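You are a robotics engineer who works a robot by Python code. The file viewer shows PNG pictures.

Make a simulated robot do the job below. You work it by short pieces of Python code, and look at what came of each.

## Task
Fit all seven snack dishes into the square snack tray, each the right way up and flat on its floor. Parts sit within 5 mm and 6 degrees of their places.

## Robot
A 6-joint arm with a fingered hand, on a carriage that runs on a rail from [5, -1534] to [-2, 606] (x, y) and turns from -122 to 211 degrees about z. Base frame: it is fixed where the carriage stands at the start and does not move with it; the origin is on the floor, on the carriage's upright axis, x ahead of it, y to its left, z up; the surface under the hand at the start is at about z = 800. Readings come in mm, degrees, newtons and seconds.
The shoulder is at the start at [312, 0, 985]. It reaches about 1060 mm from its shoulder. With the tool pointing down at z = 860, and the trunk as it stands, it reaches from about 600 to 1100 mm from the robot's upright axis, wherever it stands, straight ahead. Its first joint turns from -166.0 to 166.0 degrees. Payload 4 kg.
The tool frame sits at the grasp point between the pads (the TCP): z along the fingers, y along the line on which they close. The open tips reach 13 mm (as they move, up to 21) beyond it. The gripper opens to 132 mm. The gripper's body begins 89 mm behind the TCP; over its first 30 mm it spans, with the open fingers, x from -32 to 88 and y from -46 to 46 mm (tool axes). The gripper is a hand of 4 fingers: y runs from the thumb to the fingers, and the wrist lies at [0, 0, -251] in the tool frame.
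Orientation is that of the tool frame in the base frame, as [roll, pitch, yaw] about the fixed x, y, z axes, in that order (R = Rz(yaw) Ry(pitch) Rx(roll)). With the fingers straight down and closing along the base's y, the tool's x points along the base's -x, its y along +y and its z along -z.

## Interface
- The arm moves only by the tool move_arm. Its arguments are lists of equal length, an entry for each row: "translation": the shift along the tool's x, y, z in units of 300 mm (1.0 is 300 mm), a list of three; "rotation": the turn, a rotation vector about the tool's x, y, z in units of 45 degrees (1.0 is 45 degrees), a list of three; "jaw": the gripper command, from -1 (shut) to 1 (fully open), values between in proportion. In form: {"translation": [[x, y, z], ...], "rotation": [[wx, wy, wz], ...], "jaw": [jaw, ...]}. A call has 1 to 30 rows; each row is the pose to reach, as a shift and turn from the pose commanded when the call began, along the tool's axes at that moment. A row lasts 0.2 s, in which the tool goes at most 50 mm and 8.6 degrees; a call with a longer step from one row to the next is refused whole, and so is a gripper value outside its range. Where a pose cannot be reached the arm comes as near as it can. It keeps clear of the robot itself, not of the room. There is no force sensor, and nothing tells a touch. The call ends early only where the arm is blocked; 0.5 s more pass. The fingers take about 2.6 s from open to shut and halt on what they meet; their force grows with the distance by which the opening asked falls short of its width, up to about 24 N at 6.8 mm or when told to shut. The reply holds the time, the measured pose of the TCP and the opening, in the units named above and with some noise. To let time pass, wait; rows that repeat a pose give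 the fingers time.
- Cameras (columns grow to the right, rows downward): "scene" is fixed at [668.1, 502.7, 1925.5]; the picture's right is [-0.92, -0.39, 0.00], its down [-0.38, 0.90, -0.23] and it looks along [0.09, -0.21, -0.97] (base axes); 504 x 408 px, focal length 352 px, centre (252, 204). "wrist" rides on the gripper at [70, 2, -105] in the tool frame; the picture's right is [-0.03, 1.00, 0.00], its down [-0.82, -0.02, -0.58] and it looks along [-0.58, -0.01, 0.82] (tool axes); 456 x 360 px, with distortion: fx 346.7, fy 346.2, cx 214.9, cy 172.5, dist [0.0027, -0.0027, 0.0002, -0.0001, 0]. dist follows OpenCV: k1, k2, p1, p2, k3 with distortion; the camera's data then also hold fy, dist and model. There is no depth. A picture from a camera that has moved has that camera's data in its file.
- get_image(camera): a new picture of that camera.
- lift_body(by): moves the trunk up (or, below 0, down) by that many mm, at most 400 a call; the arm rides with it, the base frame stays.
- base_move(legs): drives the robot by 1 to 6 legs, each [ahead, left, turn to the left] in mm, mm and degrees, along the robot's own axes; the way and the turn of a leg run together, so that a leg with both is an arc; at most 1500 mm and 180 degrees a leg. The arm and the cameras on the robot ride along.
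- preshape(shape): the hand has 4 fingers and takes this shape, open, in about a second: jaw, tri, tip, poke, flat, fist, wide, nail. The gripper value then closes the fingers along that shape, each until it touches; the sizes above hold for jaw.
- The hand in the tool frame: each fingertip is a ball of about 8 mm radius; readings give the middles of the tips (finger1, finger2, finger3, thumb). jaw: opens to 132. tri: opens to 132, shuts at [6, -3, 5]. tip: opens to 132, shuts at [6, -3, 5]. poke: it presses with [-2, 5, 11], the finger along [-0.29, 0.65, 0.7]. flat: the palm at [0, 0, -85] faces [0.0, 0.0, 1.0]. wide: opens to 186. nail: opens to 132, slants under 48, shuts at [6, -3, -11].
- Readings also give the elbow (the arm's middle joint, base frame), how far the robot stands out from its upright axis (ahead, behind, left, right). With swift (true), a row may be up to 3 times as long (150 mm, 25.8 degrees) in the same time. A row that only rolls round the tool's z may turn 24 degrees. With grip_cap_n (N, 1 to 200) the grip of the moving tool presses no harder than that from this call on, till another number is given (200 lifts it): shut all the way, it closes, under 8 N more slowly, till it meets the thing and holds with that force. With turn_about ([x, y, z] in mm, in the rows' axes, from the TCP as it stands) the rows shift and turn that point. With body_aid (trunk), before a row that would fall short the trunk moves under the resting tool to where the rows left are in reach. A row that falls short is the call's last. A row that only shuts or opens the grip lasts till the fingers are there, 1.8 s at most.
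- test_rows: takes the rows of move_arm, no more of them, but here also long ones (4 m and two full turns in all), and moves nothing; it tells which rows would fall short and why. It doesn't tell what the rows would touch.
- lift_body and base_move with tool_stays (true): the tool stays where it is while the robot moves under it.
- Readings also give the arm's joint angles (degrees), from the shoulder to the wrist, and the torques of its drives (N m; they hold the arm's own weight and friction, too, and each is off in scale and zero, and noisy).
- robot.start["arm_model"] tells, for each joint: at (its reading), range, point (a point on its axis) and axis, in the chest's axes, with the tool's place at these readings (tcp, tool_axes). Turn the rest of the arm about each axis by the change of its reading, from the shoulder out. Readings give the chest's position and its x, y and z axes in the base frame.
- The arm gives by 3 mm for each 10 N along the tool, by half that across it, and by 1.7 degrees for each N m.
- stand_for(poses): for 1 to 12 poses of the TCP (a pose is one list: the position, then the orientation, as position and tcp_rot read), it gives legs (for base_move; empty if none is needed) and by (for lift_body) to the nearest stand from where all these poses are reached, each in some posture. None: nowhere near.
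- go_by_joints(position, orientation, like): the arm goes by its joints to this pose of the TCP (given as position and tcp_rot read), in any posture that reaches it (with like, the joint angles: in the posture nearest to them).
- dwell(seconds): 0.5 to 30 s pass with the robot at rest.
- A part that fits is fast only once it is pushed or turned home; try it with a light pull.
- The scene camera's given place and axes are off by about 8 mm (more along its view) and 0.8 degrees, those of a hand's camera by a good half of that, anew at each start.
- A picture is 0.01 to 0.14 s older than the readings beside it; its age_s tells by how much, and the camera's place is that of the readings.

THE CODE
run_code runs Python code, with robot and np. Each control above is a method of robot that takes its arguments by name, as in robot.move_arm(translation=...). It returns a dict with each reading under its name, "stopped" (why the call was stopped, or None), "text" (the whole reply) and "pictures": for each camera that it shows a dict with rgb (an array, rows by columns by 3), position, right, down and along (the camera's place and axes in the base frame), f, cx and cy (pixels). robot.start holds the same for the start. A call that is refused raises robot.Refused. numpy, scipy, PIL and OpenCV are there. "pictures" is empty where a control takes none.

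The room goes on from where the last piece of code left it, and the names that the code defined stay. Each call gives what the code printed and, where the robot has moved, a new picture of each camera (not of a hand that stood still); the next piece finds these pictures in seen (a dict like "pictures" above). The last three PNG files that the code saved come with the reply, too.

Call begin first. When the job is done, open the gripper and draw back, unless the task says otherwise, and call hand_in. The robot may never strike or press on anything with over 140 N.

Request:
begin()

```text
The code runs in /workdir/runs/start0.
clock: 0.0
position: [714.0, -225.0, 1035.0]
tcp_rot: [-180.0, 0.0, -179.9]
width: 132.0
shape: jaw
fingertips: [[18.0, 73.8, 5.1], [-18.7, 74.1, 5.3], [-18.4, -74.5, 4.4], [17.9, -73.5, 4.8]]
joint angles: [29.3, 8.1, 0.0, 105.4, 0.0, 66.5, -119.3]
joint torques: [0.82, -20.09, -0.99, -7.13, 0.01, -0.12, 0.0]
elbow: [399.6, -50.3, 1400.4]
trunk travel left (down, up): [-300.0, 328.0]
robot x, y, heading: [2.6, 0.1, 0.4]
stands out: [771.0, 300.0, 836.0, 1764.0]
chest position: [311.5, -0.0, 983.9]
chest axes: [[1.0, 0.0, 0.0], [0.0, 1.0, 0.0], [0.0, 0.0, 1.0]]
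at 0 s; pictures: scene, wrist
```

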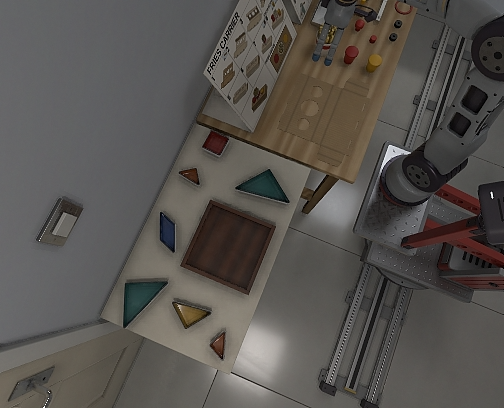

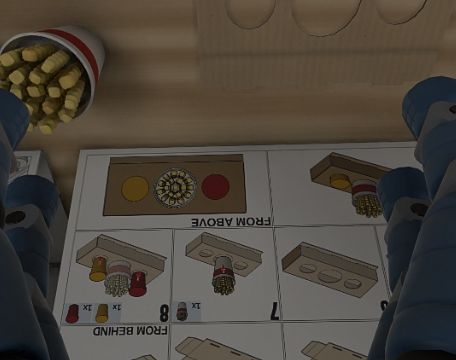

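```python
from PIL import Image
import cv2, json
s=robot.start
for k,v in s.items():
    if k not in('pictures',): print(k,':',v)
for c,p in s['pictures'].items():
    print(c,{k:v for k,v in p.items() if k!='rgb'})
im=Image.fromarray(s['pictures']['scene']['rgb'])
im.crop((90,110,330,390)).resize((960,1120),Image.LANCZOS).save('a.png')
im.resize((1260,1020),Image.LANCZOS).save('b.png')
```

```text
stopped : None
text : clock: 0.0
position: [714.0, -225.0, 1035.0]
tcp_rot: [-180.0, 0.0, -179.9]
width: 132.0
shape: jaw
fingertips: [[18.0, 73.8, 5.1], [-18.7, 74.1, 5.3], [-18.4, -74.5, 4.4], [17.9, -73.5, 4.8]]
joint angles: [29.3, 8.1, 0.0, 105.4, 0.0, 66.5, -119.3]
joint torques: [0.82, -20.09, -0.99, -7.13, 0.01, -0.12, 0.0]
elbow: [399.6, -50.3, 1400.4]
trunk travel left (down, up): [-300.0, 328.0]
robot x, y, heading: [2.6, 0.1, 0.4]
stands out: [771.0, 300.0, 836.0, 1764.0]
chest position: [311.5, -0.0, 983.9]
chest axes: [[1.0, 0.0, 0.0], [0.0, 1.0, 0.0], [0.0, 0.0, 1.0]]
clock : 0.0
position : [714.0, -225.0, 1035.0]
tcp_rot : [-180.0, 0.0, -179.9]
width : 132.0
shape : jaw
fingertips : [[18.0, 73.8, 5.1], [-18.7, 74.1, 5.3], [-18.4, -74.5, 4.4], [17.9, -73.5, 4.8]]
joint angles : [29.3, 8.1, 0.0, 105.4, 0.0, 66.5, -119.3]
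joint torques : [0.82, -20.09, -0.99, -7.13, 0.01, -0.12, 0.0]
elbow : [399.6, -50.3, 1400.4]
trunk travel left (down, up) : [-300.0, 328.0]
robot x, y, heading : [2.6, 0.1, 0.4]
stands out : [771.0, 300.0, 836.0, 1764.0]
chest position : [311.5, -0.0, 983.9]
chest axes : [[1.0, 0.0, 0.0], [0.0, 1.0, 0.0], [0.0, 0.0, 1.0]]
arm_model : {'at': [29.3, 8.12, 0.0, 105.38, 0.02, 66.49, -119.32], 'range': [[-164.0, 164.0], [-84.0, 118.0], [0.0, 0.0], [2.0, 147.0], [-164.0, 164.0], [-115.0, 115.0], [-172.0, 172.0]], 'point': [[0.0, 0.0, -162.5], [0.0, 0.0, 0.0], [15.7, -8.8, 125.9], [86.8, -48.7, 414.1], [196.9, -110.5, 402.9], [401.4, -225.3, 300.9], [401.4, -225.3, 230.9]], 'axis': [[0.0, 0.0, -1.0], [0.4895, 0.872, 0.0], [0.0, 0.0, 0.0], [0.4895, 0.872, 0.0], [0.7997, -0.4489, -0.3986], [0.4896, 0.8719, 0.0004], [0.0005, 0.0002, -1.0]], 'slides': [False, False, False, False, False, False, False], 'tcp': [401.5, -225.3, 49.6], 'tool_axes': [[-1.0, -0.0001, -0.0005], [-0.0001, 1.0, 0.0002], [0.0005, 0.0002, -1.0]]}
scene {'position': array([ 668.1,  502.7, 1925.5]), 'right': array([-0.9215, -0.3885,  0.    ]), 'down': array([-0.3785,  0.8978, -0.2252]), 'along': array([ 0.0875, -0.2075, -0.9743]), 'f': 352.1, 'cx': 252.0, 'cy': 204.0, 'age_s': 0.082}
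wrist {'position': array([ 644.7, -224.7, 1140.2]), 'right': array([ 2.620e-02,  9.997e-01, -3.000e-04]), 'down': array([ 0.816 , -0.0213,  0.5777]), 'along': array([ 0.5775, -0.0154, -0.8163]), 'f': 346.7, 'cx': 214.9, 'cy': 172.5, 'fy': 346.2, 'dist': array([ 0.0027, -0.0027,  0.0002, -0.0001,  0.    ]), 'model': 'radial', 'age_s': 0.099}
at 0 s; pictures: a.png, b.png
```

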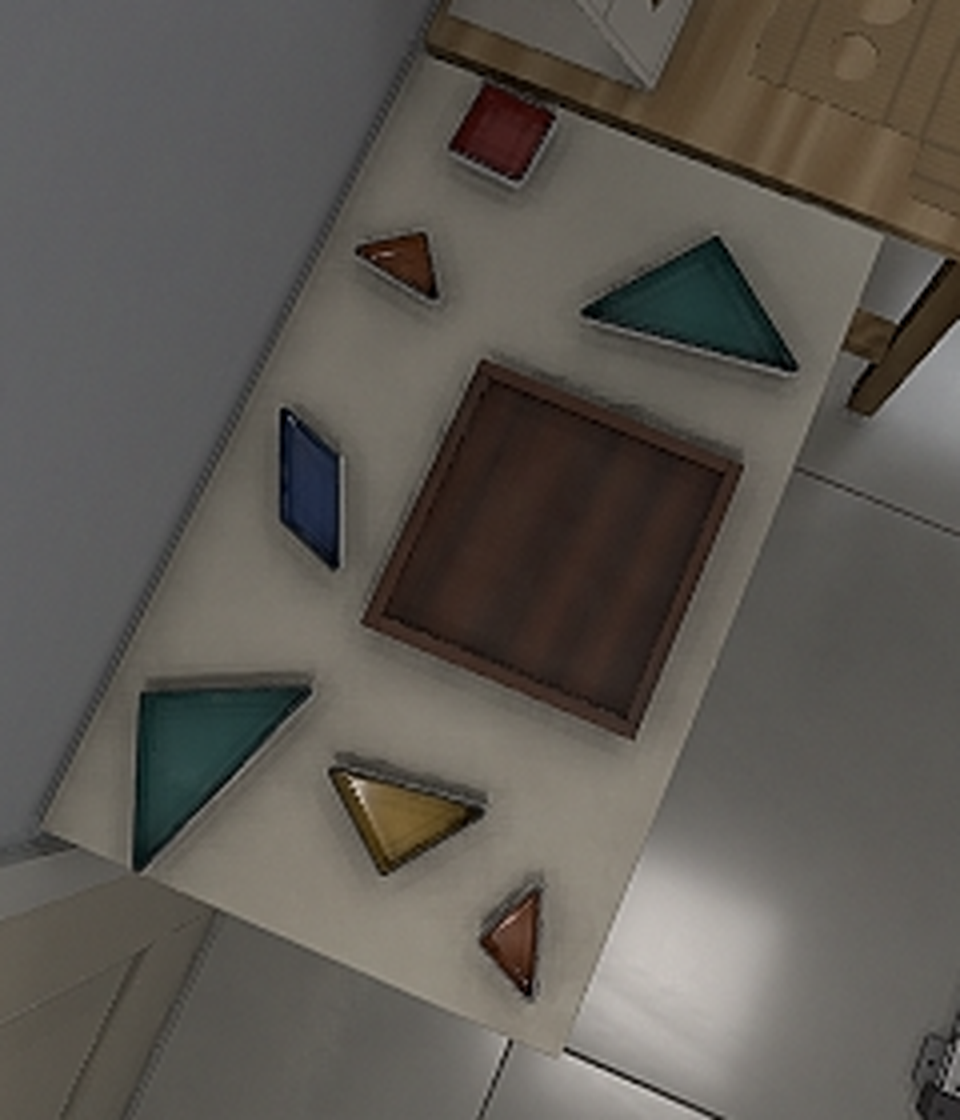

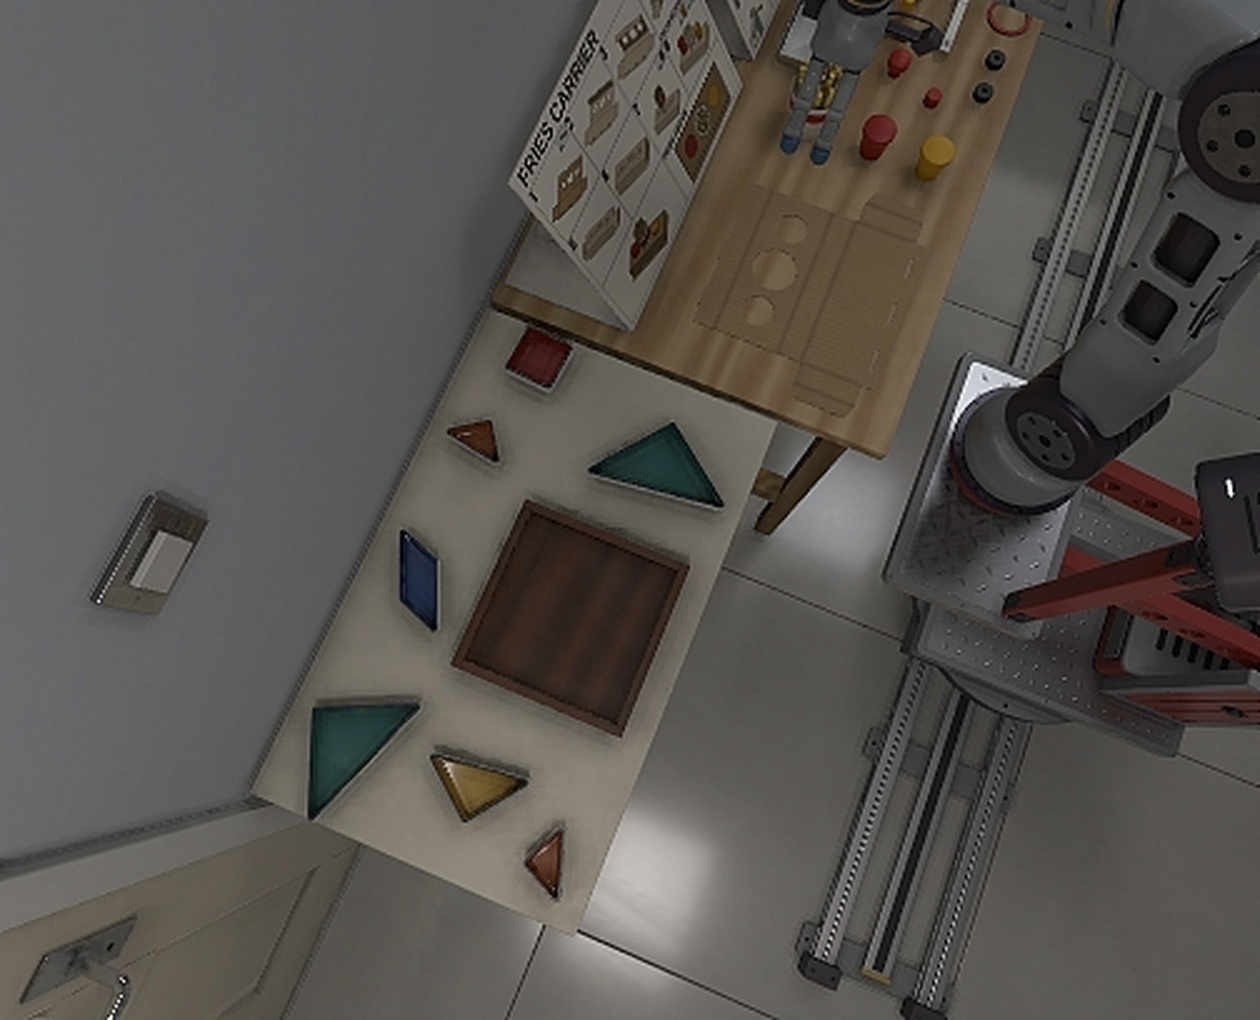

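```python
from scipy.spatial.transform import Rotation as Rot
np.set_printoptions(precision=2,suppress=True,linewidth=150)
def ray(p,u,v):
    x=(u-p['cx'])/p['f']; y=(v-p['cy'])/p.get('fy',p['f'])
    return p['along']+x*p['right']+y*p['down']
def hit(p,u,v,z):
    d=ray(p,u,v); t=(z-p['position'][2])/d[2]; return p['position']+t*d
P=s['pictures']['scene']
pts={'tray':[(485,360),(743,465),(635,738),(362,623)],'table':[(428,55),(882,237),(560,1055),(42,830)],'red':[(500,135)],'or1':[(405,262)],'big1':[(700,305)],'blue':[(310,490)],'big2':[(200,750)],'yel':[(400,815)],'or2':[(517,940)]}
for z in (800,750,700):
    print(z)
    for k,l in pts.items():
        print(k,[hit(P,90+u/4-.5,110+v/4-.5,z)[:2].round() for u,v in l])
for u,v in [(630,330),(510,185),(745,90),(885,458),(495,300)]:
    print(hit(P,u/2.5,v/2.5,800),hit(P,u/2.5,v/2.5,1100))
```

```text
800
tray [array([900., 302.]), array([672., 300.]), array([669., 531.]), array([901., 534.])]
table [array([1058.,   73.]), array([637.,  75.]), array([631., 761.]), array([1059.,  770.])]
red [array([970., 116.])]
or1 [array([997., 251.])]
big1 [array([755., 190.])]
blue [array([986., 455.])]
big2 [array([975., 670.])]
yel [array([812., 654.])]
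or2 [array([693., 701.])]
750
tray [array([910., 293.]), array([672., 291.]), array([669., 532.]), array([912., 535.])]
table [array([1075.,   54.]), array([635.,  56.]), array([629., 773.]), array([1077.,  782.])]
red [array([983.,  99.])]
or1 [array([1011.,  240.])]
big1 [array([759., 176.])]
blue [array([1000.,  453.])]
big2 [array([989., 678.])]
yel [array([819., 660.])]
or2 [array([694., 710.])]
700
tray [array([921., 284.]), array([672., 282.]), array([669., 534.]), array([922., 537.])]
table [array([1093.,   35.]), array([634.,  37.]), array([628., 784.]), array([1094.,  794.])]
red [array([997.,  82.])]
or1 [array([1026.,  228.])]
big1 [array([763., 162.])]
blue [array([1014.,  450.])]
big2 [array([1002.,  685.])]
yel [array([825., 667.])]
or2 [array([695., 719.])]
[868.04  28.51 800.  ] [ 814.75  154.9  1100.  ]
[1113.77 -111.13  800.  ] [ 994.97   52.49 1100.  ]
[ 859.88 -388.81  800.  ] [ 808.76 -151.18 1100.  ]
[484.12  65.75 800.  ] [ 533.16  182.22 1100.  ]
[1058.26   59.99  800.  ] [ 954.27  177.99 1100.  ]
at 0 s; pictures: none, as the robot has not moved
```

```python
r=robot.base_move(legs=[[0,420,0]])
print(r['text'])
```

```text
clock: 2.7
position: [713.4, 194.3, 1035.5]
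tcp_rot: [-179.9, 0.0, -179.8]
width: 132.0
shape: jaw
fingertips: [[18.0, 73.8, 5.1], [-18.7, 74.1, 5.3], [-18.4, -74.5, 4.4], [17.9, -73.5, 4.8]]
joint angles: [29.3, 8.1, 0.0, 105.4, 0.0, 66.5, -119.3]
joint torques: [0.86, -18.85, -0.47, -7.26, 0.01, 0.0, -0.08]
elbow: [397.6, 370.8, 1401.6]
trunk travel left (down, up): [-300.0, 328.0]
robot x, y, heading: [-0.4, 419.9, 0.3]
stands out: [771.0, 300.0, 418.0, 2182.0]
chest position: [311.0, 418.6, 986.4]
chest axes: [[1.0, 0.003, 0.0], [-0.003, 1.0, 0.0], [0.0, 0.0, 1.0]]
at 3 s; pictures: scene, wrist
```

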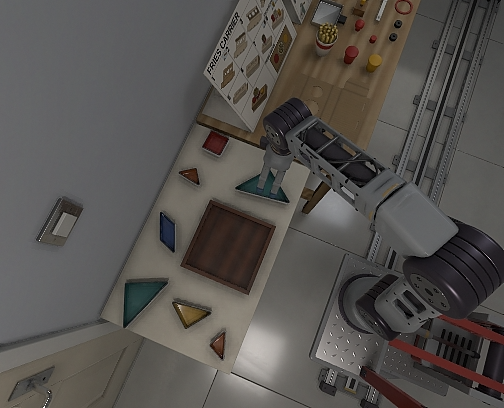

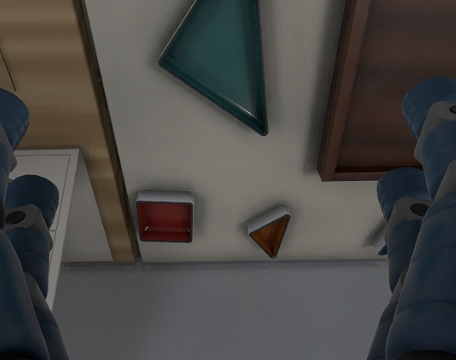

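```python
import pickle,time
cur=r
views=[]
def Rof(r): return Rot.from_euler('xyz',r['tcp_rot'],degrees=True).as_matrix()
def Rdown(yaw=0,tilt=0):
    # yaw: turn about base z from the start orientation; tilt about the tool's y
    return (Rot.from_euler('z',yaw,degrees=True)*Rot.from_matrix(np.diag([-1.,1,-1]))*Rot.from_euler('y',tilt,degrees=True)).as_matrix()
JAW=1.0
def rows_to(p0,R0,p,R,step=40,astep=7.5):
    d=R0.T@(np.array(p,float)-p0); rv=Rot.from_matrix(R0.T@R).as_rotvec(degrees=True)
    n=int(max(1,np.ceil(np.linalg.norm(d)/step),np.ceil(np.linalg.norm(rv)/astep)))
    return d,rv,n
def goto(p,R=None,jaw=None,step=40,astep=7.5,verbose=True,**kw):
    global cur,JAW
    if jaw is not None: JAW=jaw
    p0=np.array(cur['position']);R0=Rof(cur)
    if R is None: R=R0
    d,rv,n=rows_to(p0,R0,p,R,step,astep)
    if n>30:
        f=30/n
        goto(p0+R0@d*f*0.95,R0@Rot.from_rotvec(rv*f*0.95,degrees=True).as_matrix(),None,step,astep,False,**kw)
        if cur['stopped']: return cur
        return goto(p,R,None,step,astep,verbose,**kw)
    T=[(d*(i+1)/n/300).tolist() for i in range(n)]; W=[(rv*(i+1)/n/45).tolist() for i in range(n)]
    cur=robot.move_arm(translation=T,rotation=W,jaw=[JAW]*n,**kw)
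    if verbose or cur['stopped']: st()
    return cur
def st():
    print('t',cur['clock'],'p',cur['position'],'rot',cur['tcp_rot'],'w',cur['width'],'j',cur['joint angles'],'STOP:' if cur['stopped'] else '',cur['stopped'] or '')
def snap(name=None,cam='wrist'):
    g=robot.get_image(camera=cam)
    p=g['pictures'][cam]
    p=dict(p); p['tcp']=np.array(g.get('position',cur['position'])); p['R']=Rof(g if 'tcp_rot' in g else cur); p['name']=name; p['cam']=cam
    views.append(p); return p
def save(p,fn,sc=2.5,gain=1.6):
    a=np.clip(255*(p['rgb']/255.)**0.8*gain,0,255).astype(np.uint8)
    Image.fromarray(a).resize((int(a.shape[1]*sc),int(a.shape[0]*sc)),Image.BICUBIC).save(fn)
g=robot.get_image(camera='wrist'); print(g.keys()); print(g['text'])
v0=snap('v0')
goto([740,420,1035],Rdown(0,0))
robot.dwell(seconds=0.5)
v1=snap('v1')
save(v0,'a.png');save(v1,'b.png')
print({k:v for k,v in v1.items() if k!='rgb'})
```

```text
dict_keys(['stopped', 'text', 'taken', 'pictures'])
taken
t 4.4 p [739.3, 422.3, 1032.5] rot [-179.8, 0.0, -179.8] w 132.0 j [-0.3, 4.2, 0.0, 110.5, -0.1, 65.3, -89.6]  
{'position': array([ 670.8,  423.8, 1137.8]), 'right': array([0.02, 1.  , 0.  ]), 'down': array([ 0.82, -0.02,  0.58]), 'along': array([ 0.58, -0.01, -0.82]), 'f': 346.7, 'cx': 214.9, 'cy': 172.5, 'fy': 346.2, 'dist': array([ 0., -0.,  0., -0.,  0.]), 'model': 'radial', 'age_s': 0.083, 'tcp': array([ 739.3,  422.3, 1032.5]), 'R': array([[-1., -0.,  0.],
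       [-0.,  1., -0.],
       [-0., -0., -1.]]), 'name': 'v1', 'cam': 'wrist'}
at 5 s; pictures: scene, wrist, a.png, b.png
```

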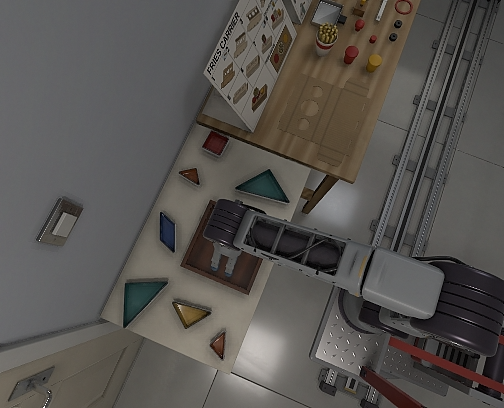

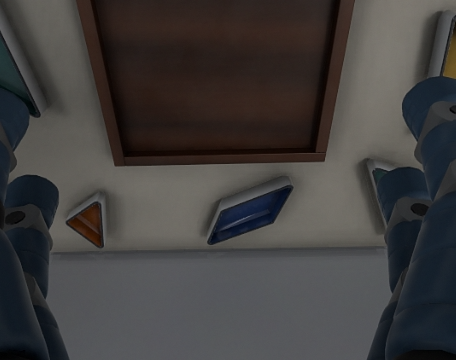

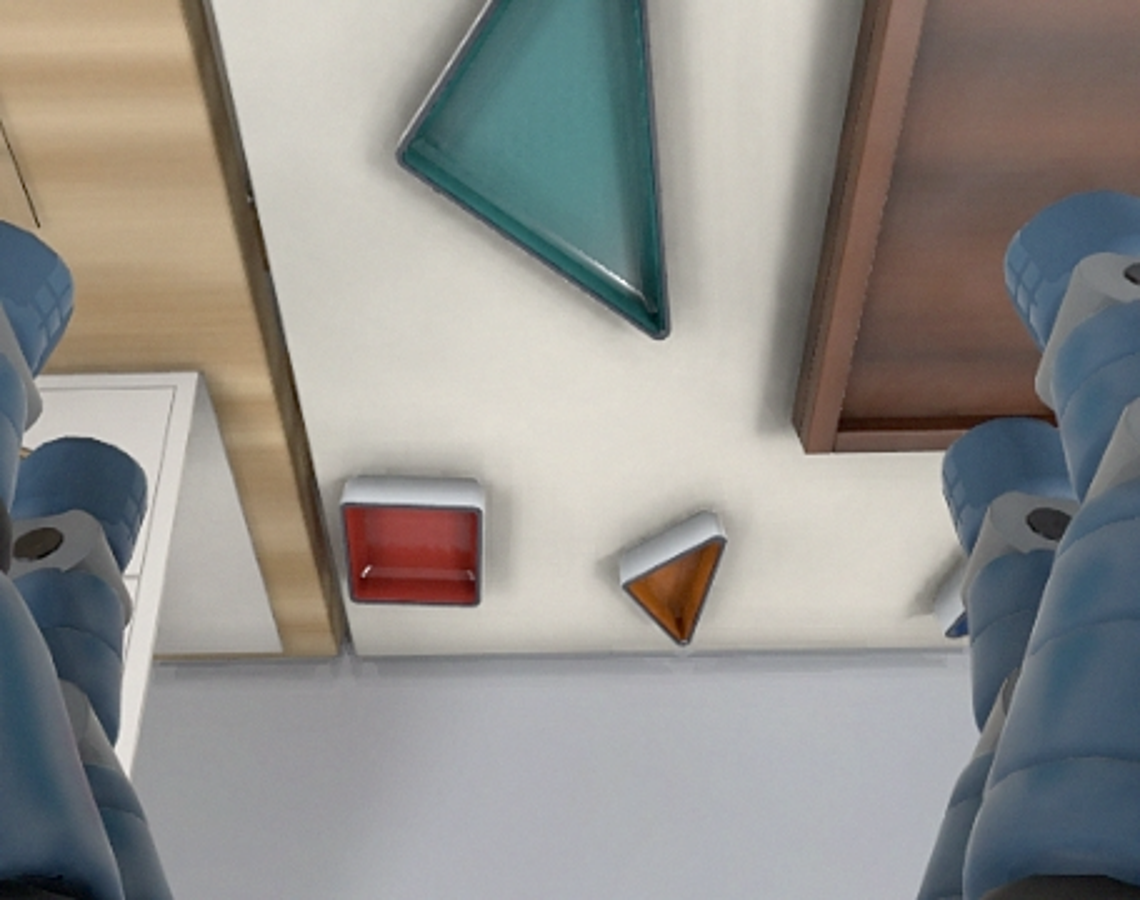

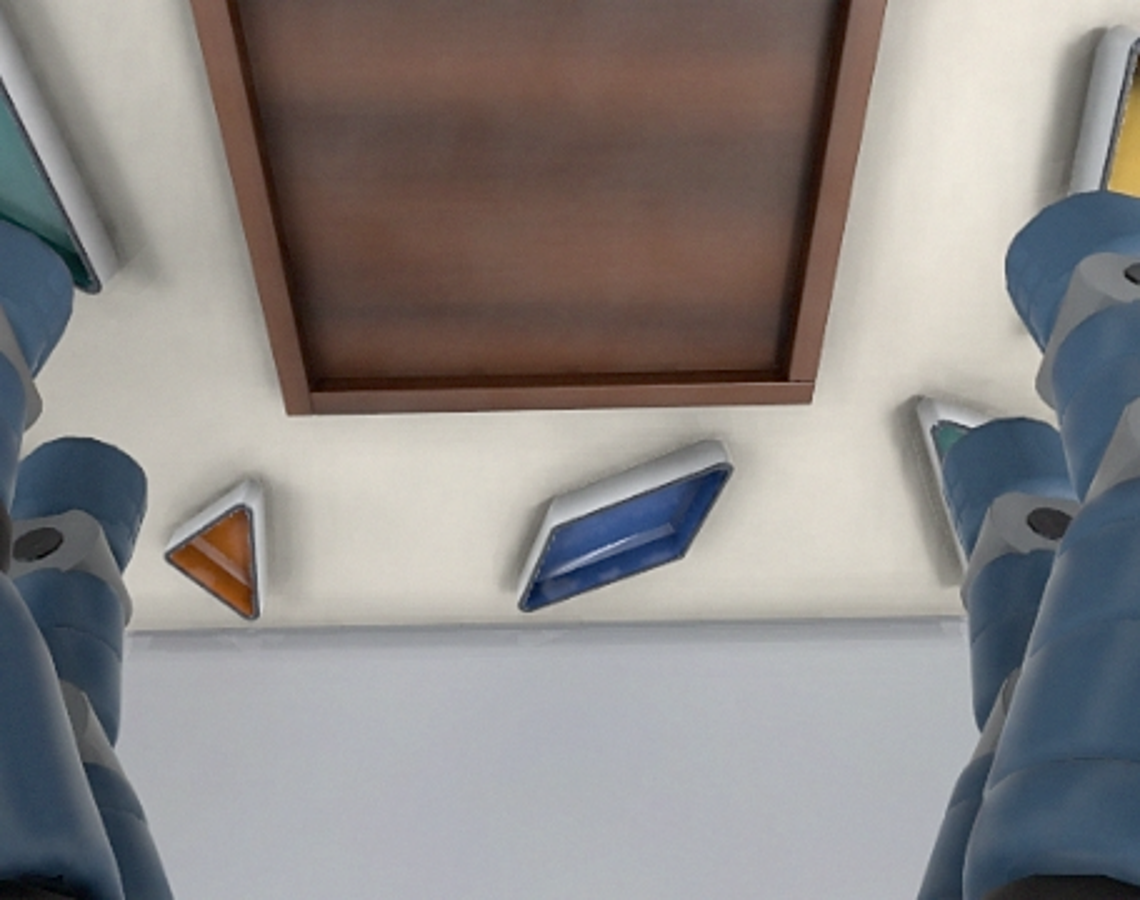

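```python
def tri(obs):
    A=np.zeros((3,3));b=np.zeros(3)
    for p,u,v in obs:
        d=ray(p,u,v);d=d/np.linalg.norm(d);M=np.eye(3)-np.outer(d,d);A+=M;b+=M@p['position']
    X=np.linalg.solve(A,b)
    return X,[np.linalg.norm(np.cross(X-p['position'],ray(p,u,v)/np.linalg.norm(ray(p,u,v)))) for p,u,v in obs]
f=lambda p,u,v,sc=2.5:(p,u/sc-.5,v/sc-.5)
print(tri([f(v0,805,452),f(v1,287,415)]))
print(tri([f(v0,683,644),f(v1,253,618)]))
print(tri([f(v0,660,338),f(v1,93,292)]))
print(tri([f(v0,622,585),f(v1,166,555)]))
print(tri([f(v0,710,512),f(v1,250,480)]))
cur=robot.dwell(seconds=0.5);st()
print(v1['position'],v0['position'])
```

```text
(array([878.57, 310.45, 826.06]), [np.float64(0.887411084323397), np.float64(0.8874110843235571)])
(array([1011.3,  265.9,  820.8]), [np.float64(0.406840714316292), np.float64(0.4068407143163007)])
(array([820.74, 242.38, 821.45]), [np.float64(0.7290276161576271), np.float64(0.7290276161579096)])
(array([966.66, 231.37, 819.37]), [np.float64(0.3020702369458714), np.float64(0.3020702369461828)])
(array([932.64, 276.37, 802.85]), [np.float64(0.5404673554908758), np.float64(0.5404673554907006)])
t 5.4 p [739.3, 422.1, 1032.4] rot [-179.9, 0.0, -179.8] w 132.0 j [-0.2, 4.2, 0.0, 110.5, 0.0, 65.3, -89.8]  
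[ 670.8  423.8 1137.8] [ 642.1  195.7 1139.5]
at 5 s; pictures: scene, wrist
```

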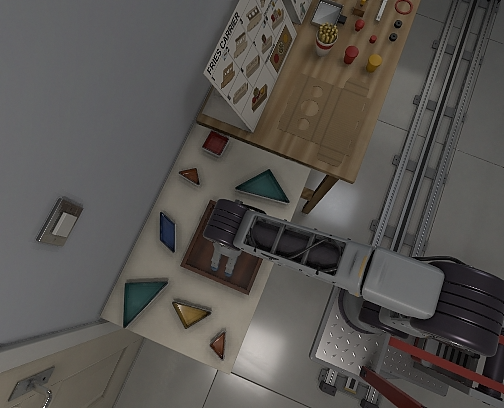

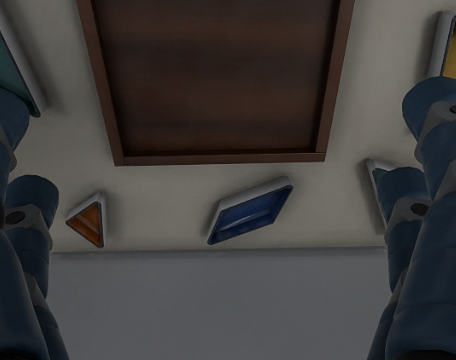

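```python
def jaw(j,n=1,**kw):
    global cur,JAW
    JAW=j
    cur=robot.move_arm(translation=[[0,0,0]]*n,rotation=[[0,0,0]]*n,jaw=[j]*n,**kw)
    return cur
def w2j(w): return w/132*2-1
ims=[]
for shp in ['jaw','tip','nail','tri']:
    cur=robot.preshape(shape=shp); print(shp,cur['width'],cur['fingertips'])
    for w in (40,15,0):
        jaw(w2j(w),2); print('  ',w,cur['width'],cur['fingertips'])
        if w!=15: ims.append(robot.get_image(camera='wrist')['pictures']['wrist']['rgb'])
    jaw(1,2)
cur=robot.preshape(shape='jaw')
a=np.vstack([np.hstack(ims[0::2]),np.hstack(ims[1::2])])
save({'rgb':a},'a.png',1)
```

```text
jaw 132.0 [[18.0, 73.8, 5.1], [-18.7, 74.1, 5.3], [-18.4, -74.5, 4.4], [17.9, -73.5, 4.8]]
   40 38.9 [[17.9, 27.2, 4.5], [-17.3, 28.5, 4.7], [-17.2, -28.2, 5.1], [18.0, -28.6, 4.9]]
   15 15.2 [[18.3, 15.6, 5.1], [-17.8, 15.7, 5.1], [-17.9, -16.5, 4.5], [18.3, -16.0, 4.5]]
   0 0.0 [[18.4, 5.6, 4.1], [-18.3, 5.1, 4.3], [-19.1, -4.8, 4.2], [17.6, -3.4, 4.5]]
tip 131.6 [[18.6, 74.2, 5.4], [-18.7, 74.0, 4.6], [-18.4, -73.2, 5.3], [18.2, -74.3, 5.1]]
   40 40.9 [[18.7, 27.8, 4.3], [-18.0, 27.6, 4.9], [-18.4, -27.6, 5.2], [17.3, -26.6, 5.0]]
   15 15.2 [[18.0, 15.2, 5.5], [-17.8, 15.0, 5.1], [-18.3, -14.6, 4.8], [17.8, -15.1, 3.9]]
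   0 0.2 [[18.3, 4.6, 5.6], [-18.3, 5.0, 4.8], [-18.4, -4.4, 4.4], [18.5, -5.3, 5.3]]
nail 131.7 [[17.8, 73.0, 5.6], [-18.6, 73.7, 5.4], [-18.3, -73.9, 4.5], [17.3, -74.1, 5.0]]
   40 37.9 [[17.5, 26.8, -10.3], [-18.3, 27.5, -10.8], [-17.4, -27.6, -11.2], [18.0, -27.8, -10.5]]
   15 14.0 [[19.0, 14.9, -10.6], [-17.9, 15.0, -10.9], [-18.3, -15.0, -10.9], [17.6, -15.7, -11.4]]
   0 0.0 [[18.1, 4.4, -11.9], [-17.6, 5.4, -12.4], [-18.1, -5.3, -12.3], [18.6, -4.9, -12.0]]
tri 131.6 [[18.0, 74.0, 5.2], [-18.4, 73.7, 4.8], [-17.7, -74.3, 5.8], [18.2, -74.0, 4.8]]
   40 40.4 [[18.1, 26.5, 5.1], [-18.2, 28.4, 5.5], [-18.1, -28.3, 4.9], [17.9, -29.4, 5.6]]
   15 14.4 [[17.9, 14.3, 5.0], [-18.1, 15.1, 5.2], [-18.5, -15.6, 4.2], [18.1, -15.5, 5.4]]
   0 0.0 [[17.7, 6.5, 4.1], [-18.1, 5.5, 4.7], [-18.1, -3.9, 4.3], [18.0, -3.6, 5.2]]
at 37 s; pictures: scene, wrist, a.png
```

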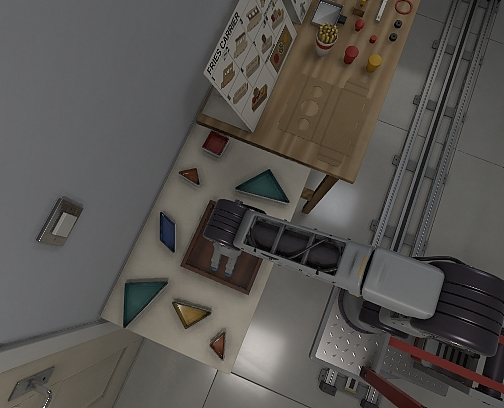

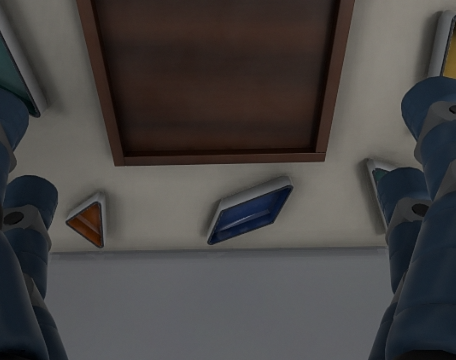

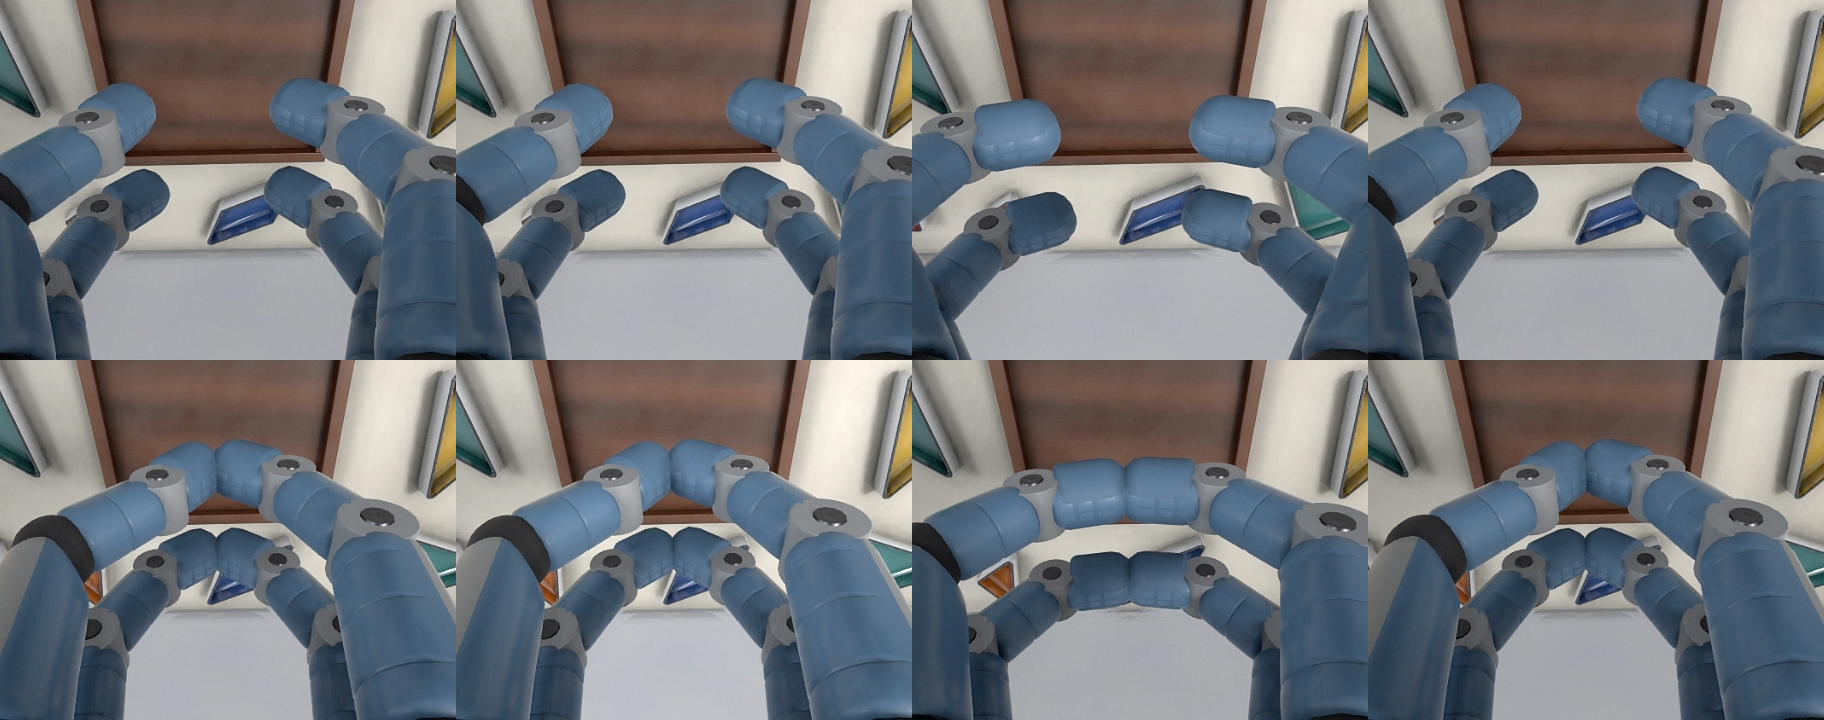

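```python
cur=robot.preshape(shape='wide')
CAMP=np.array([70,2,-105.]);CAMA=np.array([-0.577,-0.015,0.816])
def lookpose(T,D,yaw,tilt):
    R=Rdown(yaw,tilt); c=np.array(T,float)-D*(R@CAMA); return c-R@CAMP,R
def look(T,D,yaw,tilt,name=None):
    global cur
    p,R=lookpose(T,D,yaw,tilt)
    goto(p,R,verbose=False)
    cur=robot.dwell(seconds=0.5); st()
    return snap(name)
def sheet(vs,fn,cols=3,sc=1.3):
    ims=[v['rgb'] for v in vs]
    while len(ims)%cols: ims.append(np.zeros_like(ims[0]))
    save({'rgb':np.vstack([np.hstack(ims[i:i+cols]) for i in range(0,len(ims),cols)])},fn,sc,1.4)
TC=[770,420,815]
tv=[]
for yaw,tilt,D in [(0,30,330),(60,10,340),(0,0,340),(-45,15,340),(-90,10,340),(-135,10,340)]:
    tv.append(look(TC,D,yaw,tilt,f'tray{yaw}_{tilt}'))
sheet(tv,'a.png')
```

```text
t 40.2 p [749.1, 422.3, 1020.1] rot [179.7, -29.7, 179.7] w 185.7 j [0.0, 23.3, 0.0, 91.4, 0.4, 95.0, -89.7]  
t 43.0 p [719.8, 338.6, 1005.2] rot [179.6, -10.3, -120.0] w 185.7 j [5.8, 6.4, 0.0, 112.9, -10.2, 65.6, -151.1]  
t 45.6 p [643.3, 424.1, 989.7] rot [179.8, 0.2, -179.6] w 185.7 j [-0.3, -6.1, 0.0, 129.0, 0.3, 56.8, -90.1]  
t 48.1 p [717.2, 475.5, 1015.0] rot [180.0, -15.0, 135.1] w 185.7 j [-1.2, 8.5, 0.0, 109.6, 11.3, 72.8, -48.1]  
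t 50.6 p [773.7, 516.2, 1003.7] rot [179.8, -9.9, 89.8] w 185.7 j [-6.3, 10.3, 0.0, 108.0, 11.3, 60.8, 1.3]  
t 52.7 p [839.0, 482.7, 1008.6] rot [-180.0, -9.7, 45.3] w 185.7 j [-3.6, 14.5, 0.0, 101.8, 7.7, 56.7, 44.6]
at 53 s; pictures: scene, wrist, a.png
```

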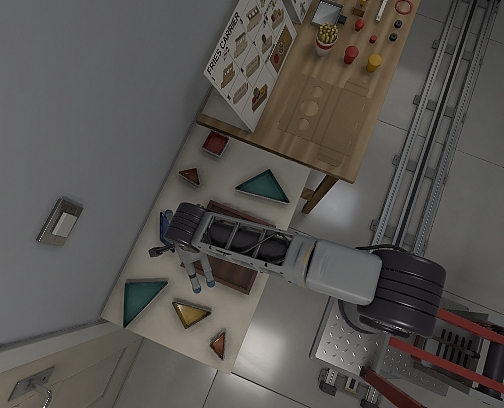

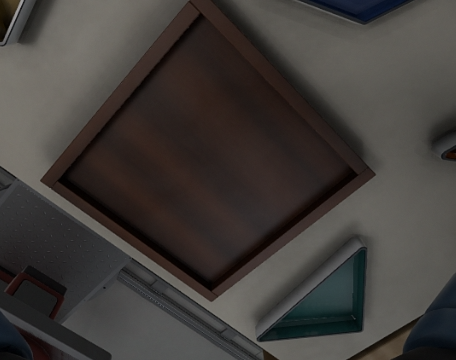

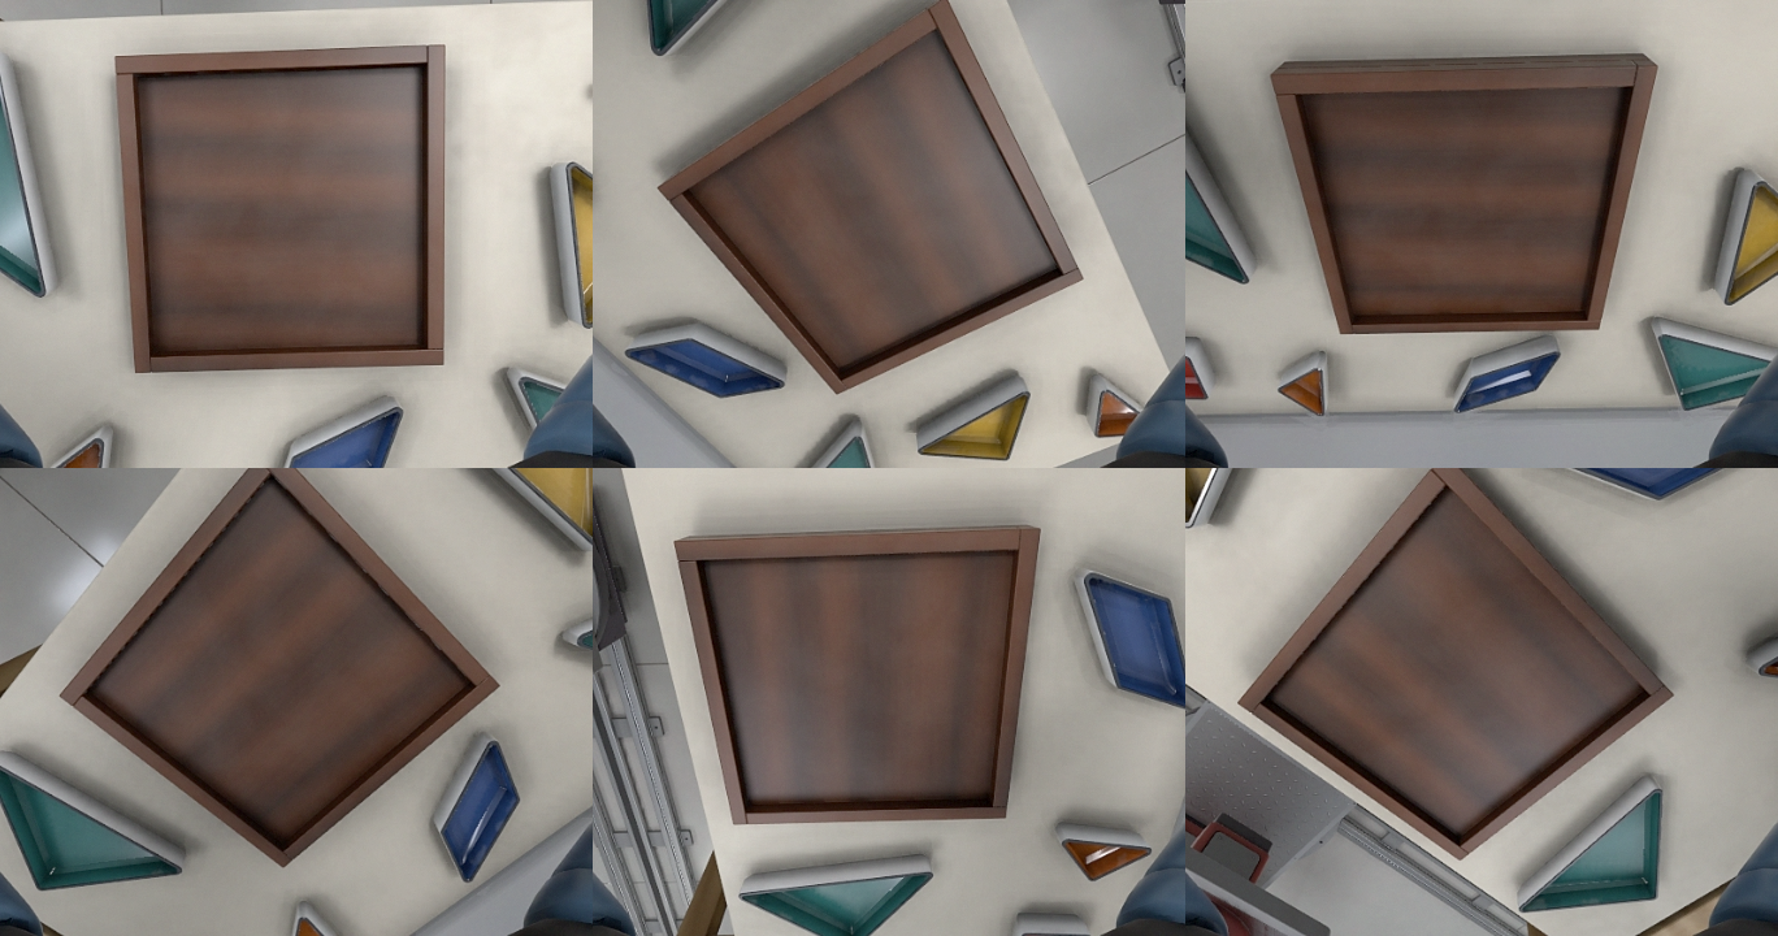

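```python
from scipy.optimize import least_squares
from scipy.ndimage import map_coordinates, gaussian_filter
CAL=np.zeros(6)
def campose(p,cal=None,dv=None):
    if cal is None: cal=CAL
    Rc=np.stack([p['right'],p['down'],p['along']],1)
    U,_,Vt=np.linalg.svd(Rc);Rc=U@Vt
    c=p['position']
    if p.get('cam','wrist')=='wrist':
        c=c+Rc@cal[:3]; Rc=Rc@Rot.from_rotvec(cal[3:6],degrees=True).as_matrix()
    if dv is not None:
        c=c+Rc@dv[:3]; Rc=Rc@Rot.from_rotvec(dv[3:6],degrees=True).as_matrix()
    return c,Rc
def proj(p,X,cal=None,dv=None,cp=None):
    c,Rc=cp if cp is not None else campose(p,cal,dv)
    Y=(np.atleast_2d(X)-c)@Rc; x=Y[:,0]/Y[:,2]; y=Y[:,1]/Y[:,2]
    if 'dist' in p:
        k1,k2,p1,p2,k3=p['dist']; r2=x*x+y*y; f_=1+k1*r2+k2*r2*r2
        x,y=x*f_+2*p1*x*y+p2*(r2+2*x*x), y*f_+p1*(r2+2*y*y)+2*p2*x*y
    return np.stack([p['f']*x+p['cx'],p.get('fy',p['f'])*y+p['cy']],1)
def hit2(p,u,v,z,dv=None):
    c,Rc=campose(p,None,dv); d=Rc@np.array([(u-p['cx'])/p['f'],(v-p['cy'])/p.get('fy',p['f']),1]); return c+d*(z-c[2])/d[2]
def gray(p):
    if 'g' not in p: p['g']=p['rgb'].astype(float).mean(2)
    return p['g']
def R2(a):
    a=np.radians(a);return np.array([[np.cos(a),-np.sin(a)],[np.sin(a),np.cos(a)]])
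SQ=np.array([[1,-1],[1,1],[-1,1],[-1,-1.]])
def sq3(t,h,z):
    q=SQ*h@R2(t[2]).T+t[:2]; return np.c_[q,np.full(4,z)]
def find_edge(p,A,B,pol,k,n=24,dv=None,img=None,lo=0.08,minG=2):
    # pol: +1 if brighter toward the outside (right of A->B seen from above)
    g=gray(p) if img is None else img
    ts=np.linspace(lo,1-lo,n); X=A+(B-A)*ts[:,None]
    cp=campose(p,None,dv)
    uv=proj(p,X,cp=cp); e=(B-A)/np.linalg.norm(B-A); o=np.array([e[1],-e[0],0])
    tn=proj(p,X+e,cp=cp)-uv; tn/=np.linalg.norm(tn,axis=1)[:,None]; nn=np.c_[tn[:,1],-tn[:,0]]
    nn*=np.sign(((proj(p,X+o,cp=cp)-uv)*nn).sum(1))[:,None]
    ss=np.arange(-k-1,k+1.01,0.25); out=[]
    for i in range(n):
        if not(k+3<uv[i,0]<g.shape[1]-k-4 and k+3<uv[i,1]<g.shape[0]-k-4): continue
        pr=0
        for w in(-1.5,-.5,.5,1.5):
            q=uv[i]+ss[:,None]*nn[i]+w*tn[i]; pr=pr+map_coordinates(g,[q[:,1],q[:,0]],order=1)/4
        d=pol*np.gradient(gaussian_filter(pr,2),0.25); d[:4]=0;d[-4:]=0
        j=np.argmax(d)
        if d[j]<minG or j<=4 or j>=len(d)-5: continue
        den=d[j-1]-2*d[j]+d[j+1]; off=0.5*(d[j-1]-d[j+1])/den if den else 0
        out.append((ts[i],uv[i]+(ss[j]+off*.25)*nn[i],nn[i]))
    return out
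# tray: cx,cy,th,outer half,inner half,ztop
TR=np.array([767,422,0,112,100,826.])
def draw(p,polys,sc=2.5,dv=None,col=(0,255,0)):
    a=np.clip(255*(p['rgb']/255.)**0.8*1.5,0,255).astype(np.uint8); a=cv2.resize(a,None,fx=sc,fy=sc,interpolation=cv2.INTER_CUBIC)
    for P_ in polys:
        uv=(proj(p,P_,dv=dv)+.5)*sc-.5
        cv2.polylines(a,[(uv*16).astype(np.int32)],True,col,1,cv2.LINE_AA,4)
    return a
def grid(ims,fn,cols=3):
    ims=list(ims)
    while len(ims)%cols: ims.append(np.zeros_like(ims[0]))
    Image.fromarray(np.vstack([np.hstack(ims[i:i+cols]) for i in range(0,len(ims),cols)])).save(fn)
def tray_obs(vs,k,inner,DV):
    obs=[]
    for iv,p in enumerate(vs):
        for typ,h in ((0,TR[3]),(1,TR[4])):
            if typ==1 and not inner: continue
            Q=sq3(TR,h,TR[5])
            for e in range(4):
                A,B=Q[e],Q[(e+1)%4]; ee=(B-A)/np.linalg.norm(B-A); o=np.array([ee[1],-ee[0],0])
                if (p['position']-A)@o>-25: continue
                L=find_edge(p,A,B,1,k if typ==0 else 2,dv=DV[iv])
                if len(L)>3: obs.append((iv,typ,e,np.array([l[0] for l in L]),np.array([l[1] for l in L]),np.array([l[2] for l in L])))
    return obs
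def fit_tray(vs,its=((10,0),(5,0),(3,1),(2,1))):
    global TR,CAL
    DV=np.zeros((len(vs),6))
    for k,inner in its:
        obs=tray_obs(vs,k,inner,DV)
        def res(x):
            t=x[:6];cal=x[6:12];dv=x[12:].reshape(-1,6);r=[]
            cps=[campose(p,cal,d) for p,d in zip(vs,dv)]
            for iv,typ,e,ts,uv,nn in obs:
                Q=sq3(t,t[3+typ],t[5]);X=Q[e]+(Q[(e+1)%4]-Q[e])*ts[:,None]
                r.append(((proj(vs[iv],X,cp=cps[iv])-uv)*nn).sum(1)/0.6)
            r.append(cal/np.array([5,5,5,.5,.5,.5]));r.append((dv/np.array([.3,.3,.3,.1,.1,.1])).ravel());r.append([(t[3]-t[4]-12)/3])
            return np.concatenate(r)
        so=least_squares(res,np.r_[TR,CAL,DV.ravel()],loss='soft_l1')
        TR=so.x[:6];CAL=so.x[6:12];DV=so.x[12:].reshape(-1,6)
        print(TR,CAL,np.sqrt(np.mean(so.fun**2))*.6,len(so.fun))
    print(DV); print('sd',np.sqrt(np.diag(np.linalg.inv(so.jac.T@so.jac)))[:12])
    return DV
DV=fit_tray(tv)
grid([draw(p,[sq3(TR,TR[3],TR[5]),sq3(TR,TR[4],TR[5])],1.4) for p in tv],'a.png')
```

```text
[763.7  423.69  -0.05 111.26  99.26 830.51] [ 0.43 -0.74  1.18 -0.14 -0.02  0.16] 2.374902264273429 490
[763.71 422.61  -0.06 112.47 100.47 828.77] [ 0.19 -0.42 -0.12 -0.08 -0.07  0.2 ] 0.15384812800597827 495
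[763.66 422.9   -0.13 112.62 100.95 828.28] [ 0.5  -0.49 -0.1  -0.05 -0.11  0.29] 0.14957025750627775 927
[763.66 422.9   -0.14 112.62 100.95 828.29] [ 0.5  -0.48 -0.1  -0.05 -0.11  0.29] 0.14930189582437292 928
[[ 0.24  0.09  0.02 -0.08  0.22 -0.01]
 [-0.09 -0.19  0.13  0.16 -0.07  0.02]
 [-0.16  0.12 -0.08 -0.07 -0.08 -0.05]
 [ 0.08 -0.21 -0.7   0.14  0.11  0.  ]
 [ 0.03  0.11  0.37 -0.08  0.01  0.04]
 [-0.07  0.03 -0.01  0.02 -0.08  0.  ]]
sd [0.36 0.42 0.37 1.63 1.46 1.75 0.97 0.77 4.87 0.09 0.17 0.34]
at 53 s; pictures: a.png
```

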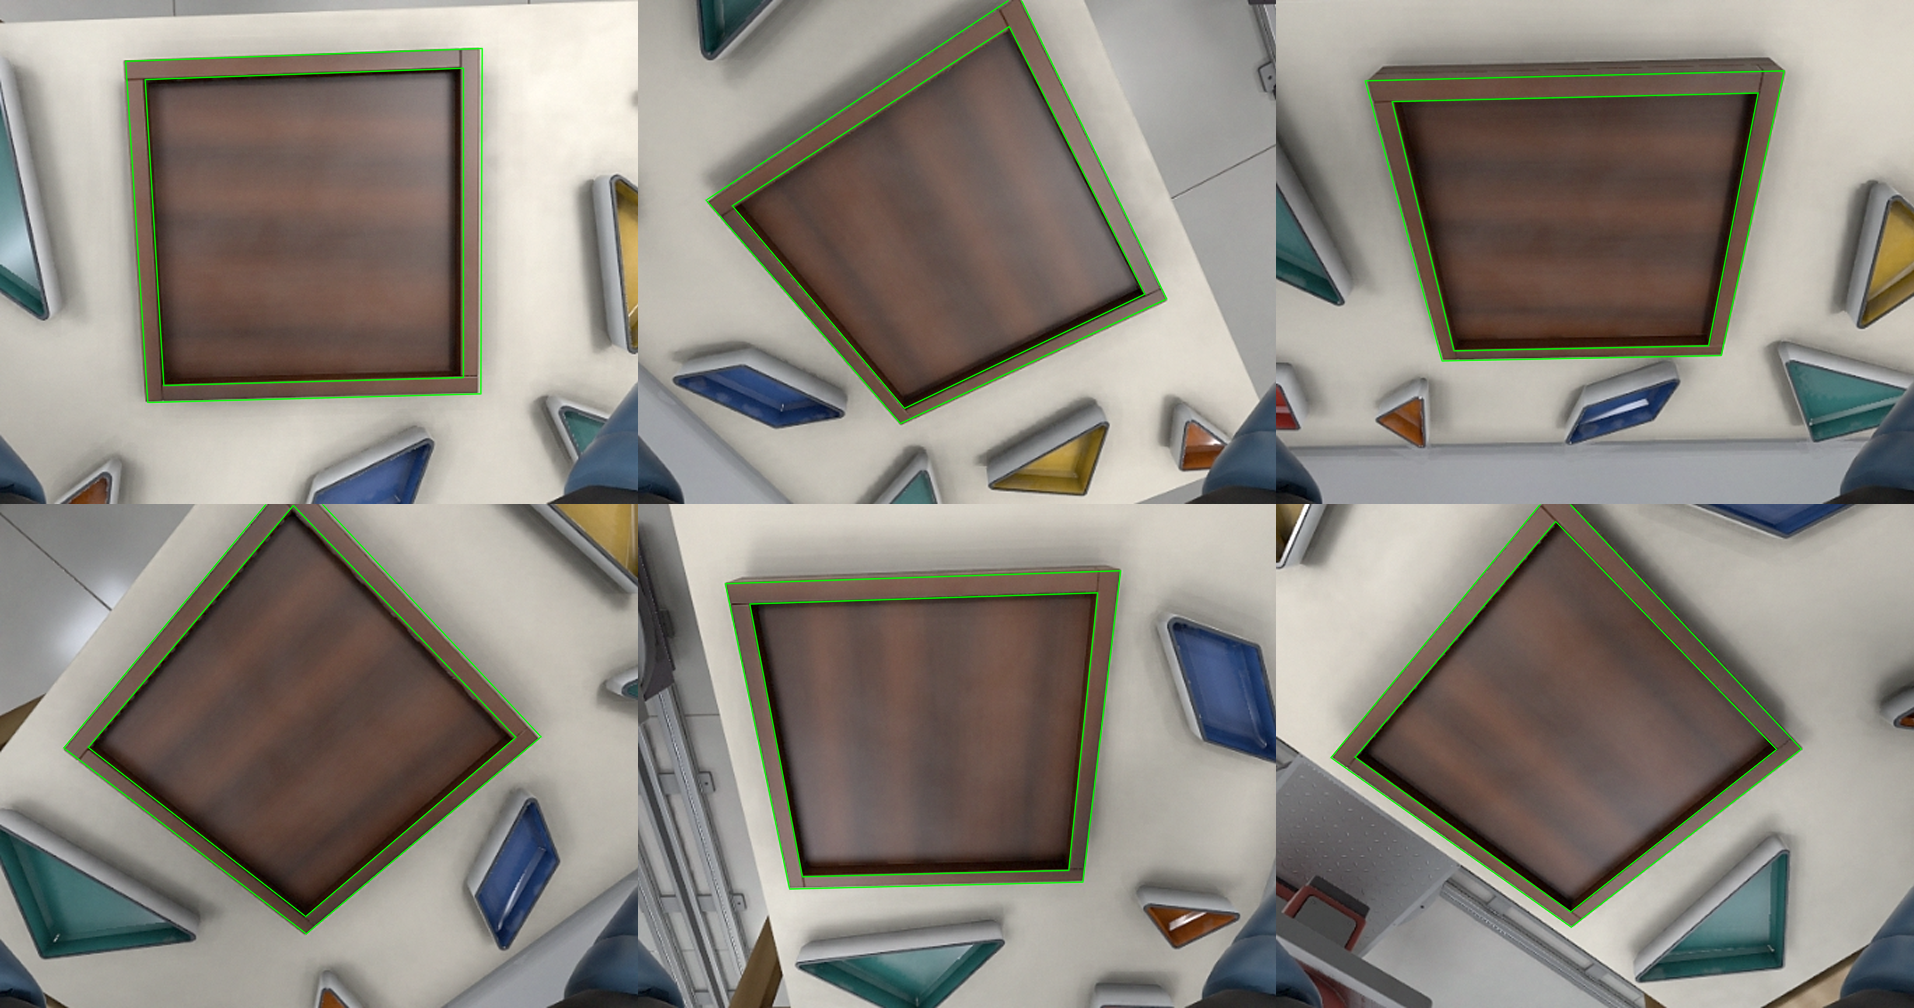

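```python
dv_=[]
L=[([700,350,815],230,-135,10),([740,210,815],260,-90,15),([900,230,815],280,-60,5),([940,200,815],260,-20,10),([940,420,815],230,0,10),([900,480,815],250,-60,10),
   ([930,640,815],260,0,10),([880,620,815],270,60,10),([750,640,815],240,60,15),([740,620,815],240,0,20),([740,560,815],260,-90,15),([740,260,815],240,0,20)]
for T,D,yaw,tilt in L:
    p,R=lookpose(T,D,yaw,tilt); print(p, p+R@np.array([0,110,0]),p+R@np.array([0,-110,0]),p+R@np.array([0,0,-251]))
```

```text
[734.54 382.49 907.31] [812.32 304.71 907.31] [656.76 460.27 907.31] [ 703.72  351.67 1154.5 ]
[741.9  259.56 939.22] [851.9  259.56 939.22] [631.9  259.56 939.22] [ 741.9   194.59 1181.67]
[861.68 300.77 945.99] [956.94 355.77 945.99] [766.42 245.77 945.99] [ 872.62  281.83 1196.03]
[884.08 222.37 934.43] [921.71 325.74 934.43] [846.46 119.01 934.43] [ 925.04  207.47 1181.61]
[892.6  421.45 907.31] [892.6  531.45 907.31] [892.6  311.45 907.31] [ 936.19  421.45 1154.5 ]
[873.55 529.31 925.39] [968.81 584.31 925.39] [778.29 474.31 925.39] [ 895.34  491.57 1172.58]
[869.8  641.9  934.43] [869.8  751.9  934.43] [869.8  531.9  934.43] [ 913.39  641.9  1181.61]
[845.99 565.2  943.47] [750.73 620.2  943.47] [941.26 510.2  943.47] [ 867.79  602.95 1190.65]
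[727.3  603.88 920.47] [632.03 658.88 920.47] [822.56 548.88 920.47] [ 759.78  660.14 1162.92]
[706.72 621.6  923.78] [706.72 731.6  923.78] [706.72 511.6  923.78] [ 792.57  621.6  1159.65]
[741.9  609.56 939.22] [851.9  609.56 939.22] [631.9  609.56 939.22] [ 741.9   544.59 1181.67]
[706.72 261.6  923.78] [706.72 371.6  923.78] [706.72 151.6  923.78] [ 792.57  261.6  1159.65]
at 53 s; pictures: none, as the robot has not moved
```

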